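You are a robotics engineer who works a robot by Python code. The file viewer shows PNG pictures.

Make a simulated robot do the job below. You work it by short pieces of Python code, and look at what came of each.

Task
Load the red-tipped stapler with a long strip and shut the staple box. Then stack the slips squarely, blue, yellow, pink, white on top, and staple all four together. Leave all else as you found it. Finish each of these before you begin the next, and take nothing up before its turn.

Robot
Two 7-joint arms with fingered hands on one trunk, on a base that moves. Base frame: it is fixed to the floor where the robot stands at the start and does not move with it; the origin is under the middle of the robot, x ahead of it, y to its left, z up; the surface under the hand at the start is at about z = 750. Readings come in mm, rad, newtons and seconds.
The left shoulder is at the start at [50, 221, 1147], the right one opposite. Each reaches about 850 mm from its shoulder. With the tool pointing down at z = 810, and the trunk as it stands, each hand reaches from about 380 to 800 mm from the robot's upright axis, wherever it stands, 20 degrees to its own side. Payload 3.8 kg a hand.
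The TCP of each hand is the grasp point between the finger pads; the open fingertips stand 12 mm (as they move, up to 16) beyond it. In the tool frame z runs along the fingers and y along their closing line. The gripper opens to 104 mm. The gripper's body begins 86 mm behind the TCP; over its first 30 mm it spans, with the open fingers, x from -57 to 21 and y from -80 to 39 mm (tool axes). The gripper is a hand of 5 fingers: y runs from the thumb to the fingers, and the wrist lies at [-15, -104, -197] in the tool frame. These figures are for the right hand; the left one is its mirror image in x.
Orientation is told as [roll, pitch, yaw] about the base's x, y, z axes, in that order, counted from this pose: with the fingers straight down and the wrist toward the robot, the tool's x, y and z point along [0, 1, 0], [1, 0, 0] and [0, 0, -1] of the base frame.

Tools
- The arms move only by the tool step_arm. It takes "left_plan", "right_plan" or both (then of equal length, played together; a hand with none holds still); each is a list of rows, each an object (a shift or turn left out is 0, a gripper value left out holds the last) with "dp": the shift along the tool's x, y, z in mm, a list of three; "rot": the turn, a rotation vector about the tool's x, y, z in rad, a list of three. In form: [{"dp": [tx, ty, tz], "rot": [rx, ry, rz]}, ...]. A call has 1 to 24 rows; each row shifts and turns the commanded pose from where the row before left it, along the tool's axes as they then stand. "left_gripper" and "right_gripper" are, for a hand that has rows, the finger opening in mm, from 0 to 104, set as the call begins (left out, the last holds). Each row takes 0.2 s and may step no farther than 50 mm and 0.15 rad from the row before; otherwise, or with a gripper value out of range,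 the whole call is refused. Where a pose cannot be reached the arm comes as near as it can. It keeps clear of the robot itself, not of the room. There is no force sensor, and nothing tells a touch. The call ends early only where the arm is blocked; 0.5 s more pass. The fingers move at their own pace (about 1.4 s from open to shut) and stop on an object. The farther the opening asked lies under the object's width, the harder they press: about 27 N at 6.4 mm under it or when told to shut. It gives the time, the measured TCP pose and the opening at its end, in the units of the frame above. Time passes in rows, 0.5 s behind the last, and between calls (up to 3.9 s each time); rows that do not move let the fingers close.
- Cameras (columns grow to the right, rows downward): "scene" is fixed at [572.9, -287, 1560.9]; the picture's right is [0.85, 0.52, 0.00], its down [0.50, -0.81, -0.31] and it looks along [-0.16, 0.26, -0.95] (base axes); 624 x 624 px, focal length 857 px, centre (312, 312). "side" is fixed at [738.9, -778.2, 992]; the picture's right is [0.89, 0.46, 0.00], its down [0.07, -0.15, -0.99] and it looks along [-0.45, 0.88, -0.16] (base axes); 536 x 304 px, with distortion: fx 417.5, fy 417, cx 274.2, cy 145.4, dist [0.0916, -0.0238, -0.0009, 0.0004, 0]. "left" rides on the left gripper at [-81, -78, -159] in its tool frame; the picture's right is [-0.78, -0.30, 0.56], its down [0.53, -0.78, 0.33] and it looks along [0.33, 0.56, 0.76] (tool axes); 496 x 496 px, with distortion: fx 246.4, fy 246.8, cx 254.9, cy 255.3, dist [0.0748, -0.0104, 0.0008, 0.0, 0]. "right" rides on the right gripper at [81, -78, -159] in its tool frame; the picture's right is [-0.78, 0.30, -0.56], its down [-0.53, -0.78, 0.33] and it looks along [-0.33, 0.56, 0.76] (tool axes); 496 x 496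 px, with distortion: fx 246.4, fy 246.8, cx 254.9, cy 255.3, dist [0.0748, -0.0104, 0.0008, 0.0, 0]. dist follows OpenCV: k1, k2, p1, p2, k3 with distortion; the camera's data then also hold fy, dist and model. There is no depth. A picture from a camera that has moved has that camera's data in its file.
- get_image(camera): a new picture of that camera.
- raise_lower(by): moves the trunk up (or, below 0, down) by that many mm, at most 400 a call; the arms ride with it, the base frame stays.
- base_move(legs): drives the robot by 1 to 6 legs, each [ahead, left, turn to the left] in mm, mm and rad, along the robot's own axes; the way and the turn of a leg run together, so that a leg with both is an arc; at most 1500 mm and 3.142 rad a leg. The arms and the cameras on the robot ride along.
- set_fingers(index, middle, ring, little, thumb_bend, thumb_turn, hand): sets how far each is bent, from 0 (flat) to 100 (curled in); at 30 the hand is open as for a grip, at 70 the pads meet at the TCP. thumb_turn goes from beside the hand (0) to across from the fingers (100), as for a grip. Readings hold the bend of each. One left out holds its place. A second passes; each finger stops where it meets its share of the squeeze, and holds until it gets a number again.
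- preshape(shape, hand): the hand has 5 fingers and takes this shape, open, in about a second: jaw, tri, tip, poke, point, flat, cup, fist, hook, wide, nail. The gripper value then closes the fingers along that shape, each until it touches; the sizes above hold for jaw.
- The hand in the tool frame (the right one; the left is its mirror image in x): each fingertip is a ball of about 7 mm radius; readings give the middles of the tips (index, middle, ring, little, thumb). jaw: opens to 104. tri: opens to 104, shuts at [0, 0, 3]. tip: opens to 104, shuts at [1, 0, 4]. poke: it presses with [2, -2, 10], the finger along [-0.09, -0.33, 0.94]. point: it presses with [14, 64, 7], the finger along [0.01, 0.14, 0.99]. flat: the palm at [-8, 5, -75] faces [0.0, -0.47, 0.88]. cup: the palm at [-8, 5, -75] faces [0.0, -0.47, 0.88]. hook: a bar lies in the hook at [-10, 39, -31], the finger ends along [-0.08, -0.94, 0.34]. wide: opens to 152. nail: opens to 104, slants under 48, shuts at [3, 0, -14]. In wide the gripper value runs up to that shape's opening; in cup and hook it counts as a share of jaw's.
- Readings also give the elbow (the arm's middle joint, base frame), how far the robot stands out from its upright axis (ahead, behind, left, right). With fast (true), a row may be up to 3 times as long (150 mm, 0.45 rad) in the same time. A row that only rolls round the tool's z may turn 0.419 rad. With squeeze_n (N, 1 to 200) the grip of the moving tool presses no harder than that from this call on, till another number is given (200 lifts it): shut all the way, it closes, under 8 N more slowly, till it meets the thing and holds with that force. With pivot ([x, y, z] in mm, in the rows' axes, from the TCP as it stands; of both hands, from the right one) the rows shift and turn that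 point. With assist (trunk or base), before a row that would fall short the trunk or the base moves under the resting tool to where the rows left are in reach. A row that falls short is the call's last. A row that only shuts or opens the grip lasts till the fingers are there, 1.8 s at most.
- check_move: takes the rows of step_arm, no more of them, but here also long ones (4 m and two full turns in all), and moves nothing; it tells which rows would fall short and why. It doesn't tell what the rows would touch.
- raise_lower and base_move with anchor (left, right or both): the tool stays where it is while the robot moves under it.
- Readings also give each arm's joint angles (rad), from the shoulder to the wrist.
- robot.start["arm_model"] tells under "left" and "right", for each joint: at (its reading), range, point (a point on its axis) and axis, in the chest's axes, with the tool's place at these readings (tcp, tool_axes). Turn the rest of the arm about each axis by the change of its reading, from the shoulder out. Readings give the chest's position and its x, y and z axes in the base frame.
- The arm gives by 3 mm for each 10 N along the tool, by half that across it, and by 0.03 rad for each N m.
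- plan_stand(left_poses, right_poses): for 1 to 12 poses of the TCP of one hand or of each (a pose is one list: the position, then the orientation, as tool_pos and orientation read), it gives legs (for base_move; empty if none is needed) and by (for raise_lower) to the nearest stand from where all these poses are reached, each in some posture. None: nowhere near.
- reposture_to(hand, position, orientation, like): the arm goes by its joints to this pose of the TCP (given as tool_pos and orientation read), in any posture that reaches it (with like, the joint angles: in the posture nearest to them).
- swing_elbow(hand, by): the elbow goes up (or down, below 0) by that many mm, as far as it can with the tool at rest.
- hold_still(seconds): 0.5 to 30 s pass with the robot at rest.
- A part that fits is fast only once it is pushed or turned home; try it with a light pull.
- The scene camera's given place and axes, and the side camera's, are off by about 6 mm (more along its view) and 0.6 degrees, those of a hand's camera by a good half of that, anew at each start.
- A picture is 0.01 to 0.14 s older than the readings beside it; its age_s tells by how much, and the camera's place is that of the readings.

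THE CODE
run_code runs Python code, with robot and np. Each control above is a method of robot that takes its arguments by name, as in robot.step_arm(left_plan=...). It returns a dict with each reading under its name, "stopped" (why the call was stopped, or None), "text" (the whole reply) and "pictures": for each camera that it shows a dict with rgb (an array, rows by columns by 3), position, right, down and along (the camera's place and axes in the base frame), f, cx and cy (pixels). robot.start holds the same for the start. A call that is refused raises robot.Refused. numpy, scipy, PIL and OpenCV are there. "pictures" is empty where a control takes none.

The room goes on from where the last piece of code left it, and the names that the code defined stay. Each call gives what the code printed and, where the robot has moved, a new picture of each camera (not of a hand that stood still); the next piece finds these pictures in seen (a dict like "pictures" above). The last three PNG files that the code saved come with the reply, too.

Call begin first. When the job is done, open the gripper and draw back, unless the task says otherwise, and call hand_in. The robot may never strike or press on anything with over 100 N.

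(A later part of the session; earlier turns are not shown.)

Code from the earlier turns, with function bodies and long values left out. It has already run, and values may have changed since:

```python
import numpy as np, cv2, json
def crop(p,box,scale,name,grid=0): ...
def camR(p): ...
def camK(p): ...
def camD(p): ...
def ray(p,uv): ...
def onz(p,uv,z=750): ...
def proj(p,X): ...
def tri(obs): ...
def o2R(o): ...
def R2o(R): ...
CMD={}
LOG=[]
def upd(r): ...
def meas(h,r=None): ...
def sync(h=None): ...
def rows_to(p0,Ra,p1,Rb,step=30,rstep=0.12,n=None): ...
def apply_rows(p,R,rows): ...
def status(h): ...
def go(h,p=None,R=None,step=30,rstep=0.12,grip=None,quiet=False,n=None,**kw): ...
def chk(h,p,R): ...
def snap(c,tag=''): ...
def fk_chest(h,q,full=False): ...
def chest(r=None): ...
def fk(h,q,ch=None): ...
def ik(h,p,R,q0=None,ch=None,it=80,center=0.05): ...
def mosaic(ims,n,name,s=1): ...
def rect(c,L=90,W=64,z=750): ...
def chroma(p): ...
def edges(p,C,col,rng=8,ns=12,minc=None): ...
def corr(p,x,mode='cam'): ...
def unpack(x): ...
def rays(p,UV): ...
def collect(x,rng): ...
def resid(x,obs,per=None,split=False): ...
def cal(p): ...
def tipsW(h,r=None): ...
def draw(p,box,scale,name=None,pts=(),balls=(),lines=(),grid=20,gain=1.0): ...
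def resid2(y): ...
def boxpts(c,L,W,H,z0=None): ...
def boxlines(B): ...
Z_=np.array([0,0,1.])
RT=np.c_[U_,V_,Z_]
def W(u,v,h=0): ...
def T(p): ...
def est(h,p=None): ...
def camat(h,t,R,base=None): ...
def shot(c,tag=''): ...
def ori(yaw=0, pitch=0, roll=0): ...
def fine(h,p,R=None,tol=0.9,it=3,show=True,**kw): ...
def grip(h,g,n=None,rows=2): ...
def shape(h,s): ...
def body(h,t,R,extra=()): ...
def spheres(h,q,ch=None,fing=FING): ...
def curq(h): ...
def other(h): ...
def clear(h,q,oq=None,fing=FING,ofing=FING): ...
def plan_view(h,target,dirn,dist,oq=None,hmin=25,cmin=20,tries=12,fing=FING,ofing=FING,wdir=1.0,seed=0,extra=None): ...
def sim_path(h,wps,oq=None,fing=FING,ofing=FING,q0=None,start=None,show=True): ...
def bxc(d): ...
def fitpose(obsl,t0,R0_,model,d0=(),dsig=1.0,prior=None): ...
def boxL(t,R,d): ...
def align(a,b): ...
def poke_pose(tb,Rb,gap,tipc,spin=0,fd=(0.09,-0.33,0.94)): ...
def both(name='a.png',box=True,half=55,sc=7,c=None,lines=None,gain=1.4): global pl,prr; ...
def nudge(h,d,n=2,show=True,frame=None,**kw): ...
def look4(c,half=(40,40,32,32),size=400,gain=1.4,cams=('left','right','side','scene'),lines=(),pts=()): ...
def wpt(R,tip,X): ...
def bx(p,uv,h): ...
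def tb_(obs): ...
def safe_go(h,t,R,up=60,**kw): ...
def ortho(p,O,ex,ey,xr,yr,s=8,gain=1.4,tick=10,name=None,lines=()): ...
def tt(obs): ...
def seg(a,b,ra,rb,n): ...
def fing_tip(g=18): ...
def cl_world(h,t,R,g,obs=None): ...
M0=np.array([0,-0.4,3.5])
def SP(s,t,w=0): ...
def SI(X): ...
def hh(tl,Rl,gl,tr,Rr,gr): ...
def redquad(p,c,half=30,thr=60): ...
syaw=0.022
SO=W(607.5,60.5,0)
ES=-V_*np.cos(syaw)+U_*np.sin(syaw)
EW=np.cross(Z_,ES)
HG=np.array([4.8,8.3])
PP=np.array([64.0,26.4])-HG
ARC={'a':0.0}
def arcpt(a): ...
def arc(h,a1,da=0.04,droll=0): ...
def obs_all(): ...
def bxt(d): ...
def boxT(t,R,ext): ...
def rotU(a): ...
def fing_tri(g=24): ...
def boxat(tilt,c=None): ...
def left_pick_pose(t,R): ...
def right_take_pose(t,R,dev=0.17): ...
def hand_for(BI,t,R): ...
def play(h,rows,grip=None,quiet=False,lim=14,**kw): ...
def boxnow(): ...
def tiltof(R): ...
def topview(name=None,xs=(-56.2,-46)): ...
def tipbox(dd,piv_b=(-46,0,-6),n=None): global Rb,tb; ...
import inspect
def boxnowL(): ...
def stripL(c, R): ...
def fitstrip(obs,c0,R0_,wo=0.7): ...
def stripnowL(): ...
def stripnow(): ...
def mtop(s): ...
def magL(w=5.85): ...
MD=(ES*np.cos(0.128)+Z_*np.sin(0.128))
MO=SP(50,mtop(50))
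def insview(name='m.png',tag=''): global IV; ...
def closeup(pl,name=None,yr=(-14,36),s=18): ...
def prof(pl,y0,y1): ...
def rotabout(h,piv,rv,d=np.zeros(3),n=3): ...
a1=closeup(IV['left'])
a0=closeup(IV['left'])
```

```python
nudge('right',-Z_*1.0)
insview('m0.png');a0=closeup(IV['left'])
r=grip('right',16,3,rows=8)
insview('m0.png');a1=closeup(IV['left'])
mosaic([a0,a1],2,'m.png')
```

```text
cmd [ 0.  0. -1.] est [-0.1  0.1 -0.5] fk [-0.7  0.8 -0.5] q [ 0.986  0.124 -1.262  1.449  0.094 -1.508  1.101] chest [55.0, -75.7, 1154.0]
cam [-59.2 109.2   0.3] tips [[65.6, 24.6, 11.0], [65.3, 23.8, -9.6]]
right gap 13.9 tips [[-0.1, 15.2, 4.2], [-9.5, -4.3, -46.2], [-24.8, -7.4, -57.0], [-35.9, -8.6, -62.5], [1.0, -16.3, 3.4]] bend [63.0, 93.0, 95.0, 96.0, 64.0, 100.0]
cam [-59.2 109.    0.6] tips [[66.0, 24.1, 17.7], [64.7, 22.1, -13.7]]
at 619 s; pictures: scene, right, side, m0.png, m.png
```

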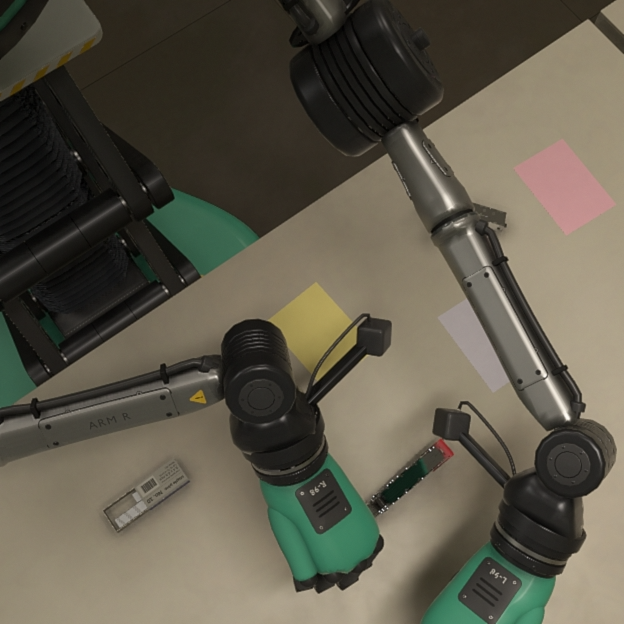

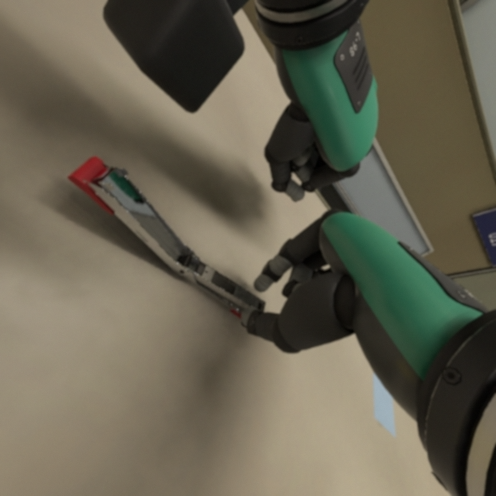

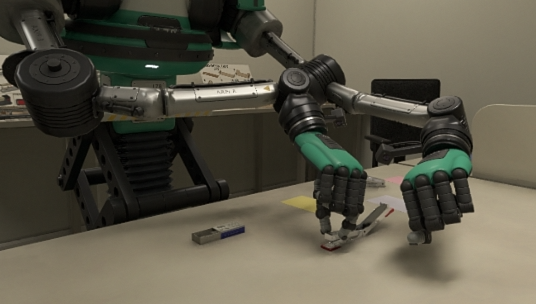

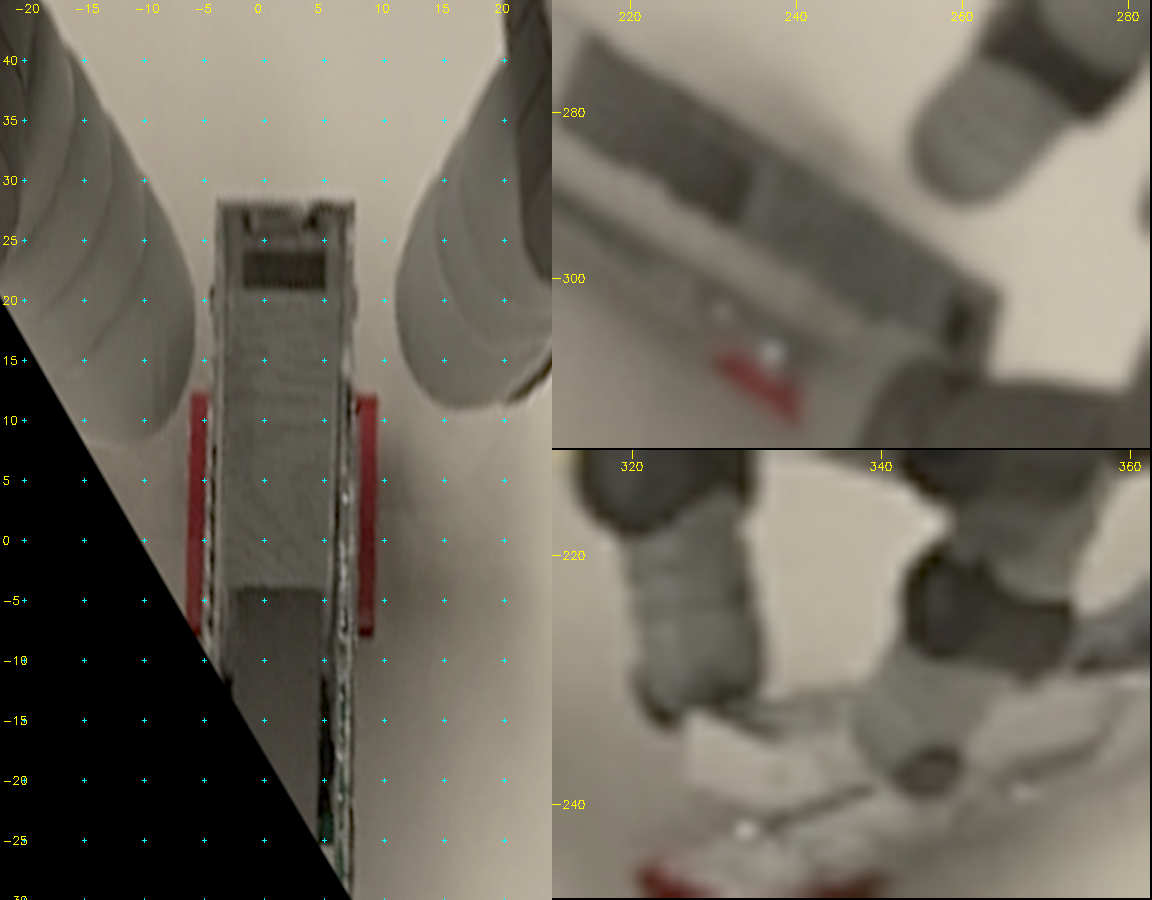

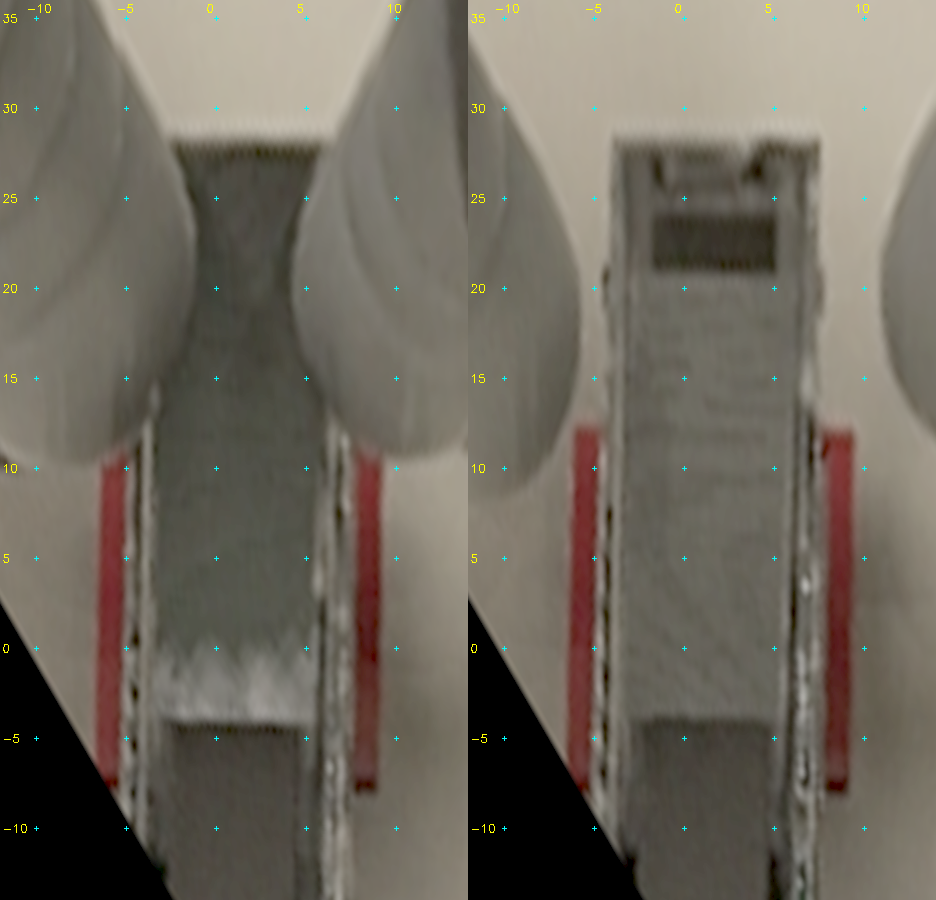

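```python
grip('right',30,200,rows=2)
go('right',CMD['right'][0]+Z_*25,quiet=True,step=8)
go('right',wpt(ori(syaw,0,0.62),M0,SP(76,10.3)+Z_*45+ES*25),ori(syaw,0,0.62),quiet=True,step=12,rstep=0.09)
pl=shot('left');sc=shot('scene');sd=shot('side');uv=np.round(proj(sd,SP(45,15)))
mosaic([ortho(pl,MO,EW,MD,(-16,16),(-35,40),s=11,gain=1.5,tick=5),ortho(sc,MO,EW,MD,(-16,16),(-35,40),s=11,gain=1.3,tick=5),draw(sd,(uv[0]-32,uv[1]-32,uv[0]+32,uv[1]+32),8,gain=1.5)],3,'m.png')
ortho(sc,SP(0,10),ES,EW,(-85,100),(-25,25),s=8,gain=1.3,tick=10,name='m2.png')
```

```text
right gap 26.4 tips [[0.5, 22.0, 3.8], [-9.2, -2.9, -47.1], [-24.8, -7.4, -57.0], [-35.9, -8.6, -62.5], [0.1, -22.7, 3.7]] bend [58.0, 93.0, 95.0, 96.0, 59.0, 100.0]
at 623 s; pictures: scene, right, side, m.png, m2.png
```

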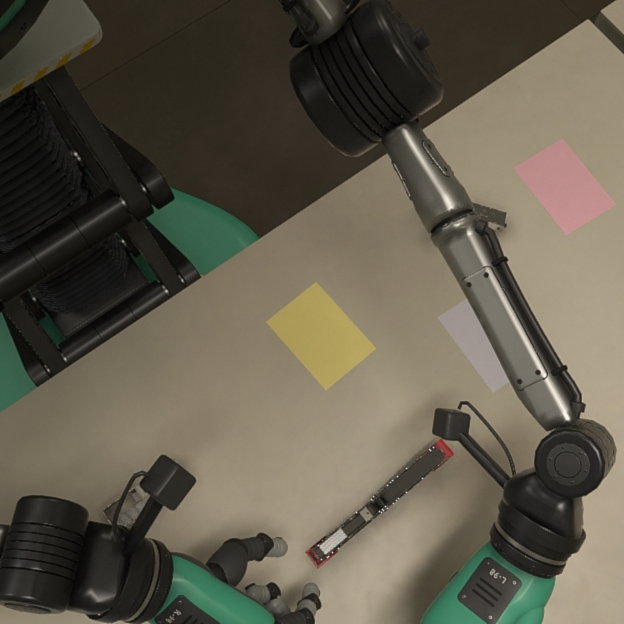

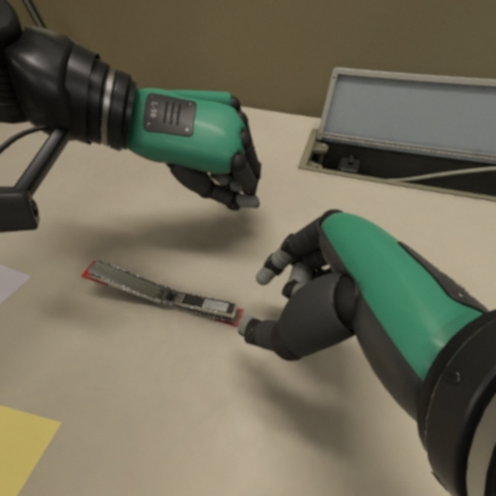

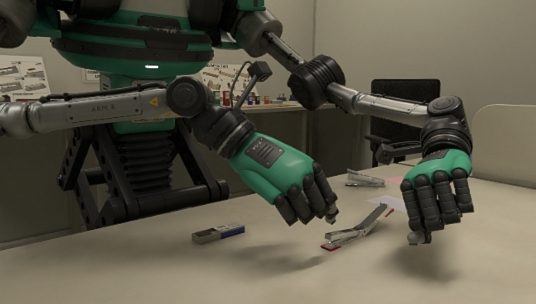

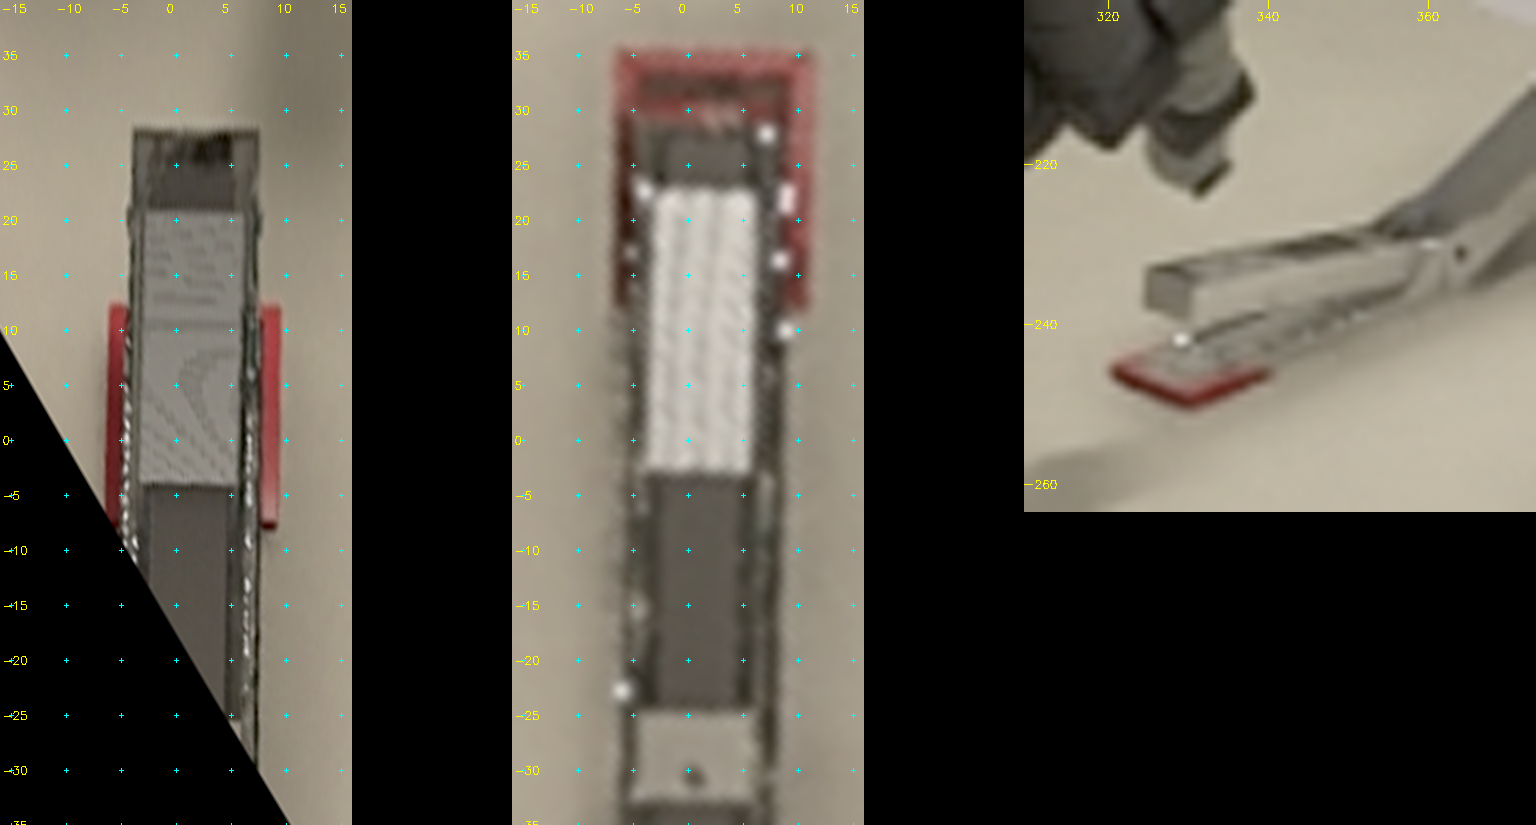

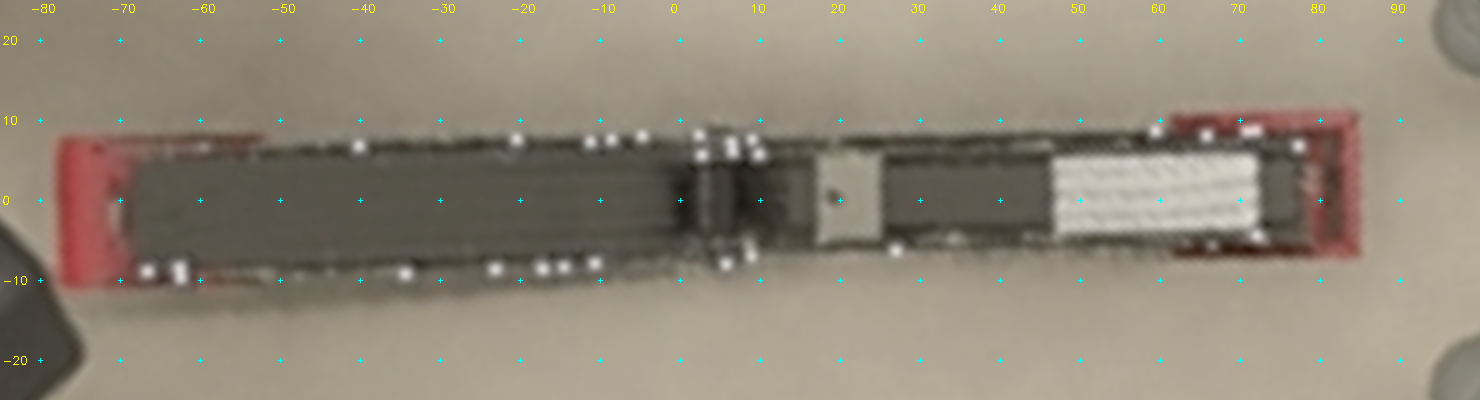

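```python
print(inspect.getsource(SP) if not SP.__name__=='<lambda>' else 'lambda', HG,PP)
syaw=syaw+0.022
ES=RT@np.array([np.sin(syaw),-np.cos(syaw),0]);EW=RT@np.array([np.cos(syaw),np.sin(syaw),0])
print(T(SP(80,0)),SI(SP(80,0,1)))
go('left',CMD['left'][0]+Z_*100,quiet=True,step=25)
shape('left','tip');grip('left',32,200,rows=5)
RLc=ori(syaw,0,-0.62);RRc=ori(syaw,0,0.62)
gp=arcpt(2.46);print(SI(gp))
wps=[(W(680,140,150),ori(-0.7,-0.1,-0.2)),(wpt(RLc,M0,gp+Z_*45),RLc)]
sim_path('left',wps)
for p,R in wps: go('left',p,R,quiet=True,step=25,rstep=0.11)
fine('right',wpt(RRc,M0,SP(76,10.3)+Z_*16),RRc,step=10)
fine('right',wpt(RRc,M0,SP(76,10.3)),RRc,step=5)
fine('left',wpt(RLc,M0,gp+Z_*14),RLc,step=10)
ims,P_=look4(gp,half=(60,50,36,50),size=500,pts=[gp,gp+EW*7,gp-EW*7]);mosaic(ims,2,'m.png')
```

```text
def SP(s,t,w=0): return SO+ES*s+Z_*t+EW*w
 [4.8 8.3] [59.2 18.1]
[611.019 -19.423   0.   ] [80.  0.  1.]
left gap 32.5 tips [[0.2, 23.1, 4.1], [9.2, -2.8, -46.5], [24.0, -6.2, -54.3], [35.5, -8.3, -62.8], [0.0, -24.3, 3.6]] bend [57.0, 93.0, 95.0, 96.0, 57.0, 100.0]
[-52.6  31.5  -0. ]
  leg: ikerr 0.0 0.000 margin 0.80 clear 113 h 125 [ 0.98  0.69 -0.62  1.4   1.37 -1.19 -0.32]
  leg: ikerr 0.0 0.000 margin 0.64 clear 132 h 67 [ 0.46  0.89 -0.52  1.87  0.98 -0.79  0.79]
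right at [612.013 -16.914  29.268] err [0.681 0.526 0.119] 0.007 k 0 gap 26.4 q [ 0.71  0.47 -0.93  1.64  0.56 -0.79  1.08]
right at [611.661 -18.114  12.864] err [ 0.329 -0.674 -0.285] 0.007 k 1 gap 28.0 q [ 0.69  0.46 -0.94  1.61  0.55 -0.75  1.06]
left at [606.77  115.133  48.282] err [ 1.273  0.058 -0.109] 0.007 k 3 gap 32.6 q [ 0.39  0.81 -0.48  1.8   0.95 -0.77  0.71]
at 640 s; pictures: scene, right, left, side, m.png
```

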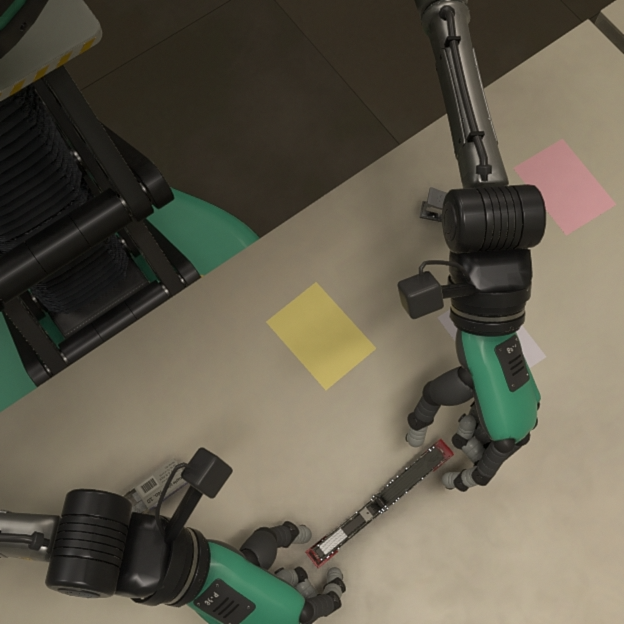

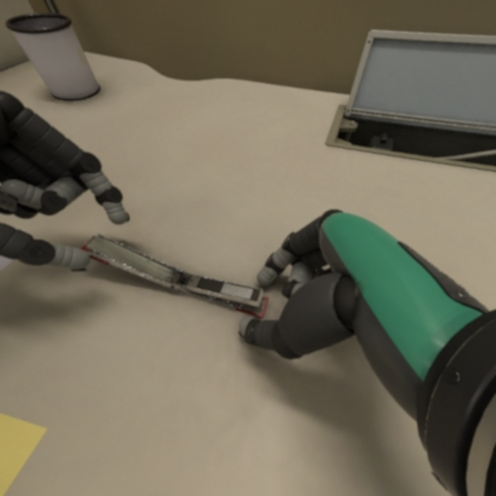

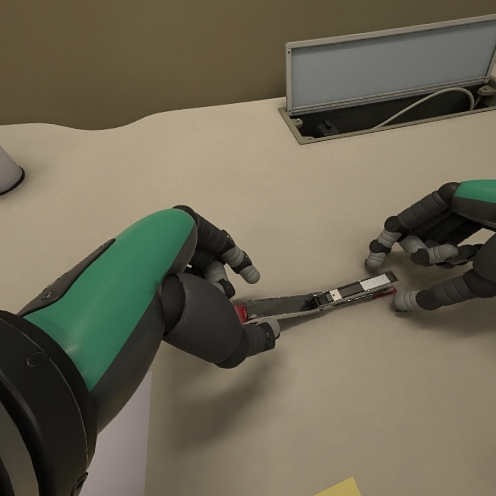

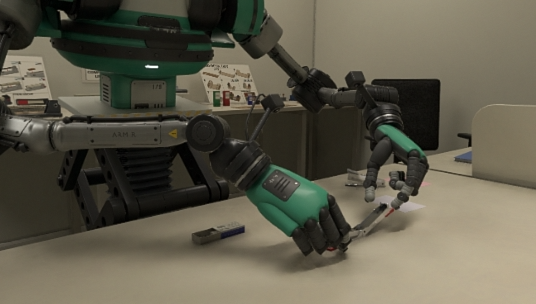

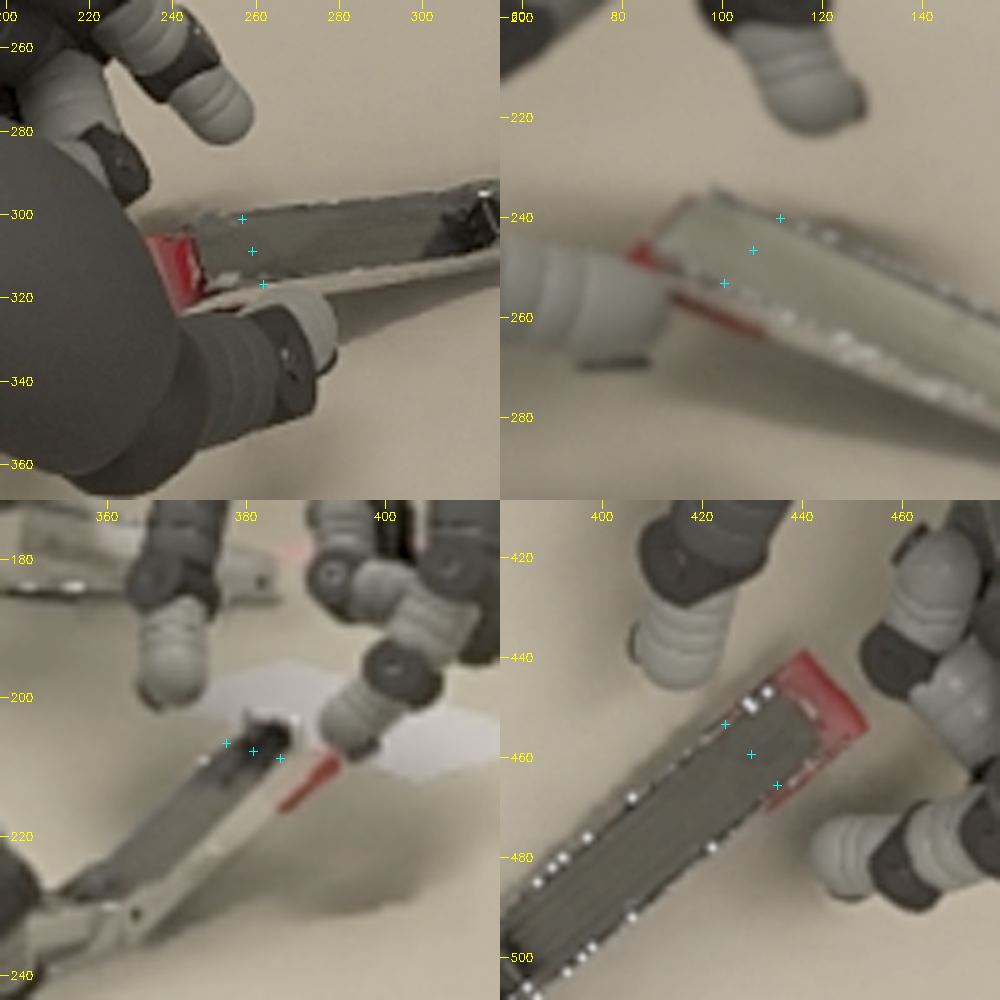

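```python
r=grip('right',0,12,rows=5)
print(SI(shot('right')['B'][[0,4]]))
gp2=gp+(-ES*0.63-Z_*0.78)*1.2
fine('left',wpt(RLc,M0,gp2),RLc,step=5)
grip('left',20,200,rows=2)
r=grip('left',0,8,rows=6)
print(SI(shot('left')['B'][[0,4]]))
ims,P_=look4(SP(15,20),half=(110,110,50,90),size=600);mosaic(ims,2,'m.png')
```

```text
right gap 9.4 tips [[0.4, 9.8, 3.4], [-7.8, -3.1, -53.1], [-24.1, -6.5, -61.3], [-35.7, -7.0, -66.8], [1.6, -10.7, 2.9]] bend [69.0, 97.0, 99.0, 100.0, 67.0, 100.0]
[[ 74.4   9.3   9.9]
 [ 73.7  10.4 -10.6]]
left at [605.567 115.687  32.561] err [ 0.102 -0.143 -0.893] 0.006 k 3 gap 32.6 q [ 0.38  0.8  -0.49  1.78  0.95 -0.74  0.69]
left gap 15.7 tips [[-1.6, 6.2, 1.1], [8.6, -2.8, -56.4], [25.2, -6.8, -62.4], [36.0, -6.5, -67.7], [-2.9, -8.6, -0.1]] bend [71.0, 99.0, 100.0, 100.0, 65.0, 100.0]
left gap 11.6 tips [[-2.5, 7.5, 2.2], [8.1, -2.6, -59.6], [25.2, -4.6, -65.7], [37.0, -5.2, -70.4], [-1.0, -8.9, 1.0]] bend [71.0, 100.0, 100.0, 100.0, 66.0, 100.0]
[[-51.1  35.5   8.4]
 [-52.9  35.5  -8. ]]
at 648 s; pictures: scene, right, left, side, m.png
```

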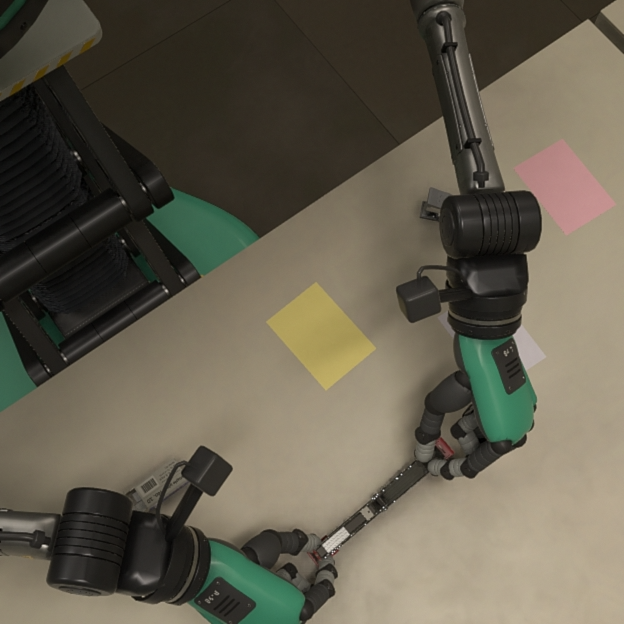

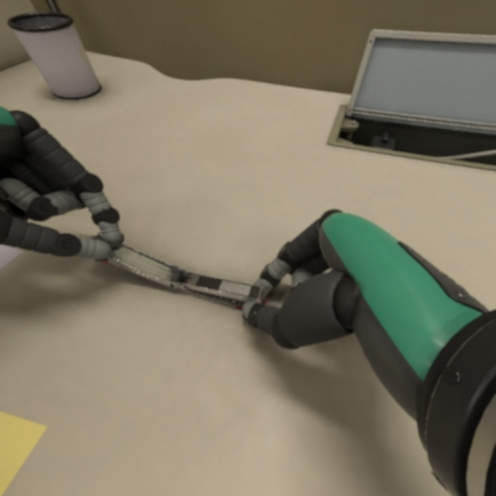

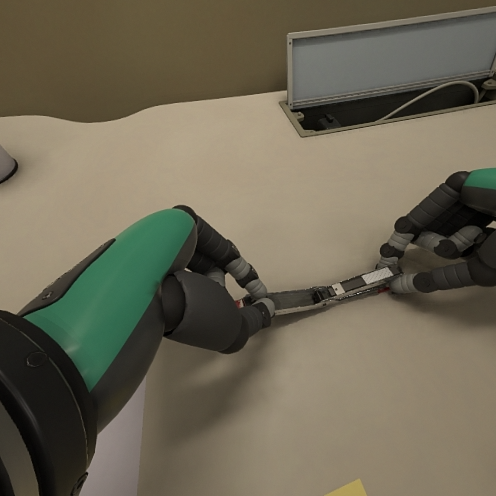

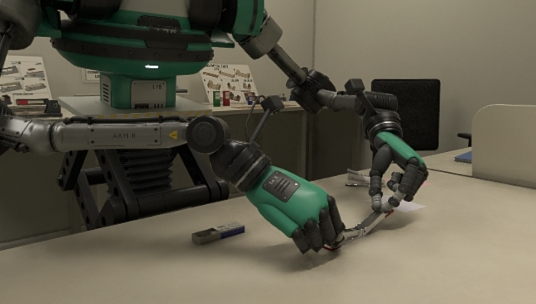

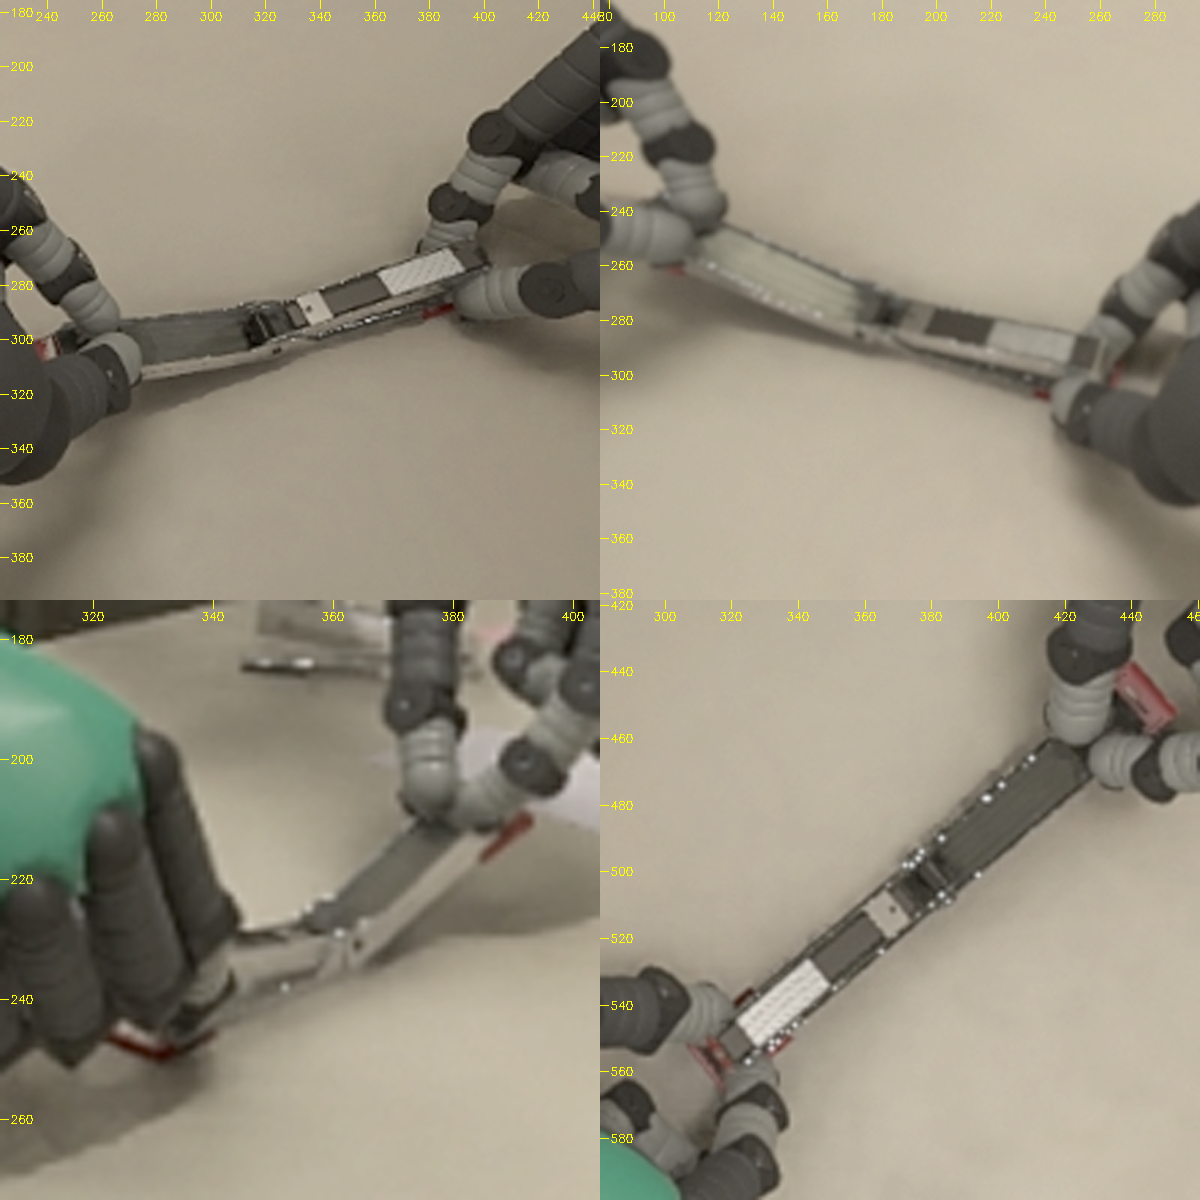

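```python
r=grip('left',34,200,rows=4)
print(SI(shot('left')['B'][[0,4]]))
pl=shot('left');pr=shot('right');sd=shot('side')
mosaic([ortho(pl,SP(0,0,-7.3),ES,Z_,(-85,20),(-5,55),s=8,gain=1.5,tick=10),ortho(pr,SP(0,0,-7.3),ES,Z_,(-85,20),(-5,55),s=8,gain=1.5,tick=10),ortho(sd,SP(0,0,7.3),ES,Z_,(-85,20),(-5,55),s=8,gain=1.5,tick=10),ortho(LOG[P_['side']['id']-4] if False else P_['side'],SP(0,0,7.3),ES,Z_,(-85,20),(-5,55),s=8,gain=1.5,tick=10)],2,'m.png')
```

```text
left gap 32.6 tips [[0.2, 24.2, 2.7], [8.6, -4.5, -48.5], [24.8, -6.8, -54.8], [36.5, -7.4, -61.3], [0.6, -25.4, 3.4]] bend [56.0, 93.0, 95.0, 96.0, 58.0, 100.0]
[[-53.5  31.   25.1]
 [-53.1  30.1 -24.5]]
at 650 s; pictures: scene, left, side, m.png
```

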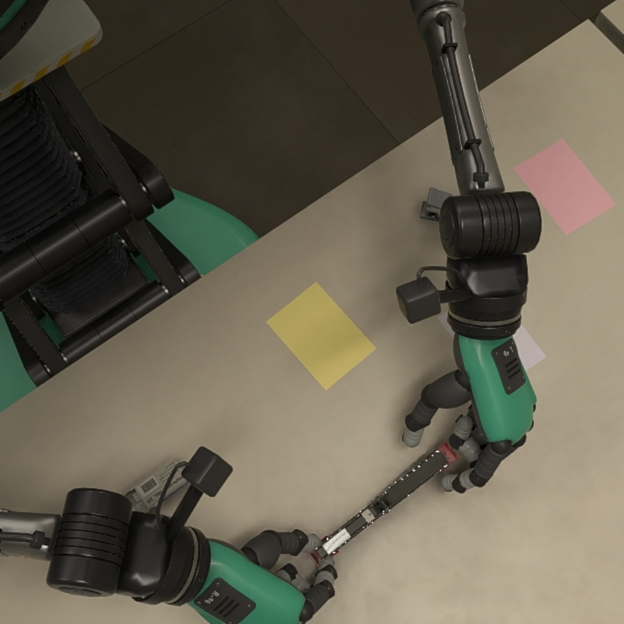

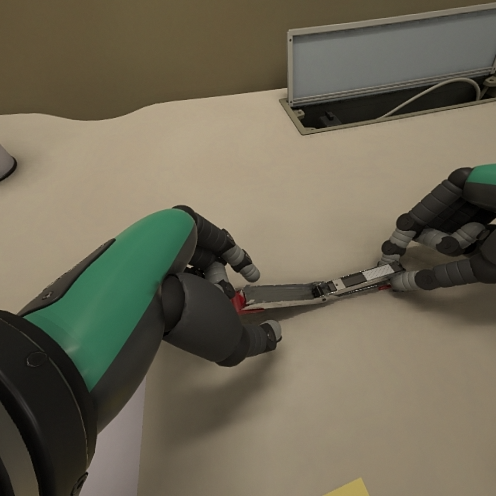

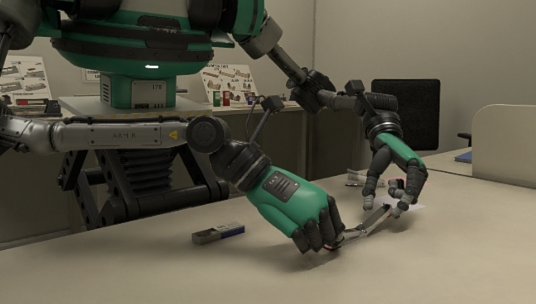

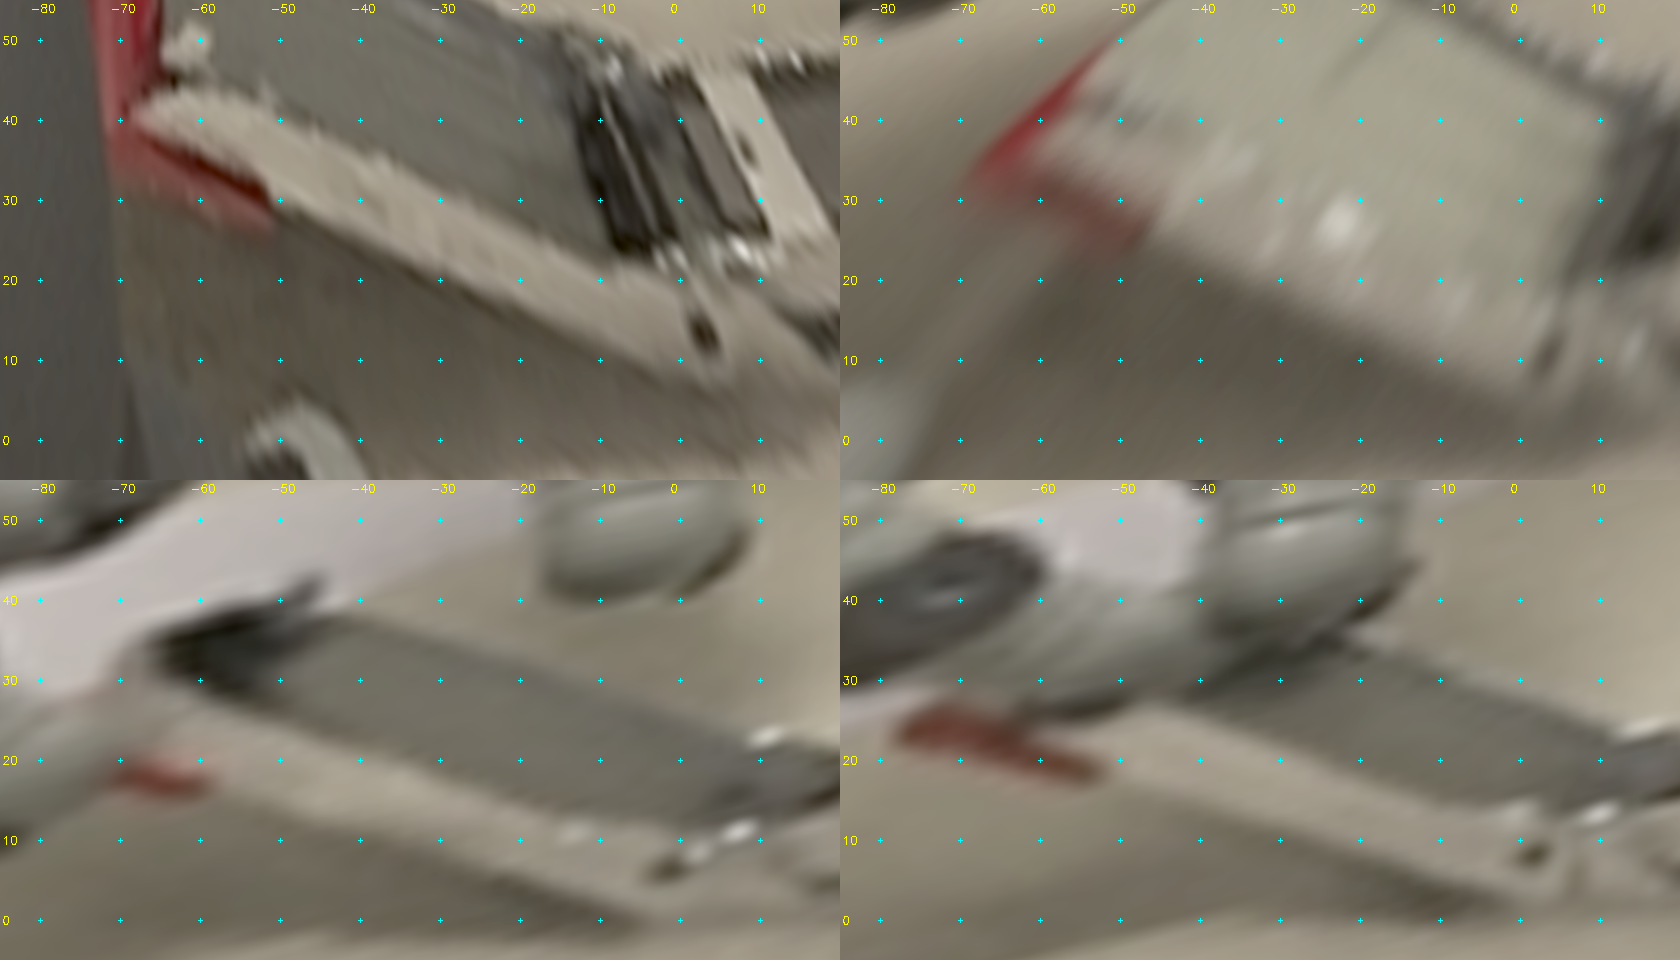

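```python
sc=shot('scene')
a=ortho(sc,SP(0,28),ES,EW,(-85,100),(-20,20),s=9,gain=1.3,tick=10)
b=ortho(sc,SP(0,14),ES,EW,(-85,100),(-20,20),s=9,gain=1.3,tick=10)
mosaic([a,b],1,'m.png')
```

```text
at 650 s; pictures: m.png
```

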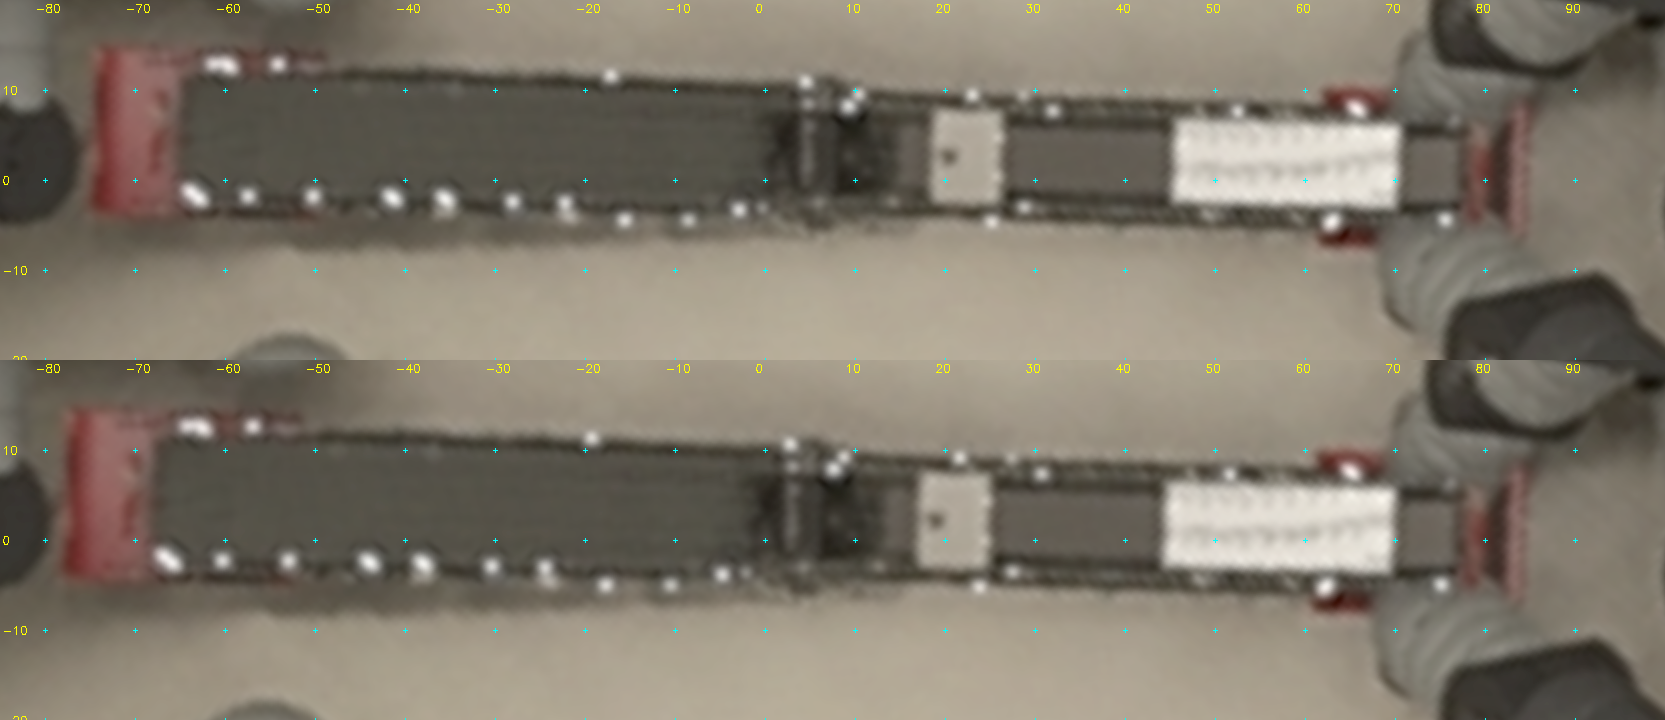

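```python
SO=SO+EW*3.2-ES*0.5;syaw-=0.031
ES=RT@np.array([np.sin(syaw),-np.cos(syaw),0]);EW=RT@np.array([np.cos(syaw),np.sin(syaw),0])
RLc=ori(syaw,0,-0.62);ARC['a']=2.545
gp=arcpt(ARC['a']);print(SI(gp))
fine('left',wpt(RLc,M0,gp+ES*1.5-Z_*0.8),RLc,step=4,tol=0.7)
print(SI(shot('left')['B'][[0,4]]))
r=grip('left',4,8,rows=9)
print(SI(shot('left')['B'][[0,4]]))
ims,P_=look4(gp,half=(50,45,30,45),size=500);mosaic(ims,2,'m.png')
```

```text
[-54.3  26.6  -0. ]
left at [611.108 116.985  28.094] err [ 0.746  0.968 -0.542] 0.007 k 3 gap 32.5 q [ 0.41  0.79 -0.51  1.73  1.01 -0.73  0.61]
[[-54.6  25.8  25.4]
 [-54.2  24.9 -24.2]]
left gap 10.4 tips [[0.0, 11.4, 3.6], [9.0, -1.8, -59.2], [24.9, -5.4, -64.9], [37.2, -6.6, -70.7], [0.5, -12.7, 2.5]] bend [65.0, 100.0, 100.0, 100.0, 66.0, 100.0]
[[-53.7  25.4  12.4]
 [-54.6  25.9 -11.7]]
at 655 s; pictures: scene, left, side, m.png
```

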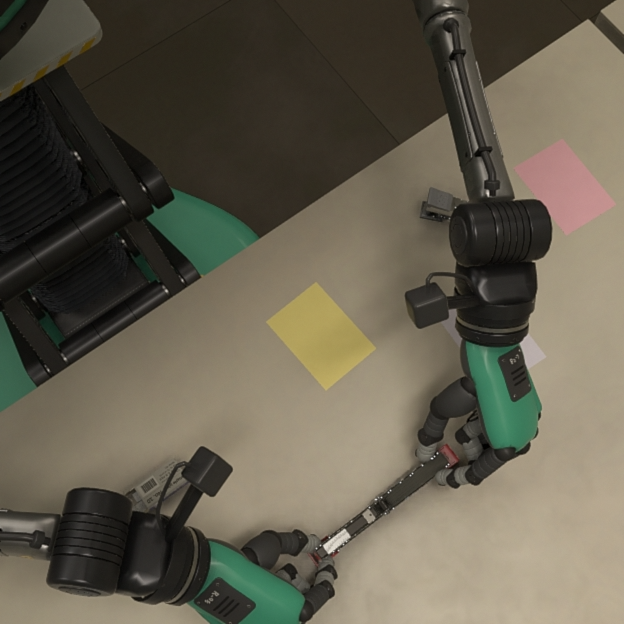

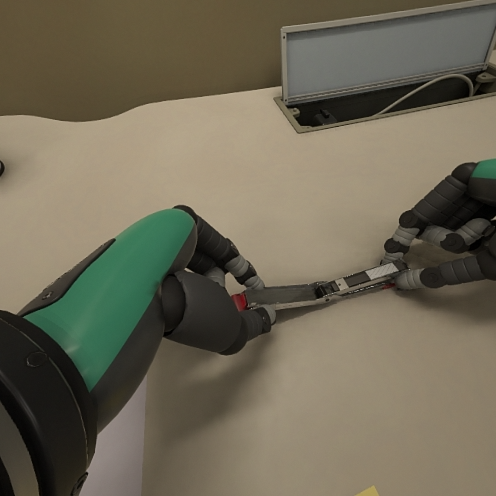

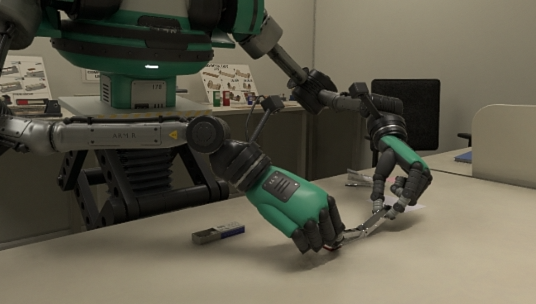

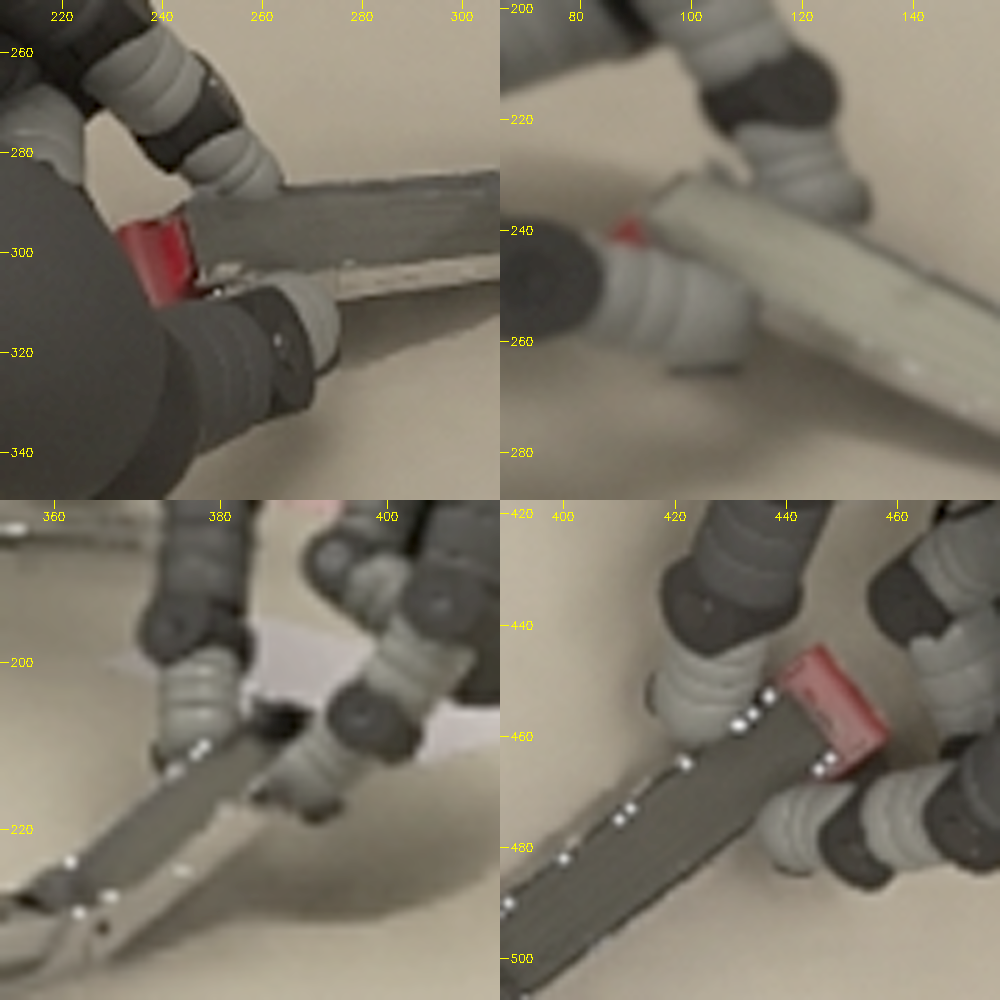

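```python
ARC['a']=2.56
arc('left',1.6)
i1,P_=look4(SP(30,30),half=(110,50),size=560,cams=('right','side'))
arc('left',0.7)
i2,P_=look4(SP(40,25),half=(70,50),size=560,cams=('right','side'));mosaic(i1+i2,2,'m.png')
print(clear('left',curq('left')))
```

```text
a 1.6 want [-15.   66.9  -0. ] tips [[-12.7, 66.2, 12.4], [-12.7, 66.5, -12.3]] gap 11.9
a 0.7 want [38.4 60.3 -0. ] tips [[41.0, 59.9, 13.9], [40.2, 59.3, -13.2]] gap 13.9
(np.float64(38.545048720512355), np.float64(52.269436863012515))
at 665 s; pictures: scene, left, side, m.png
```

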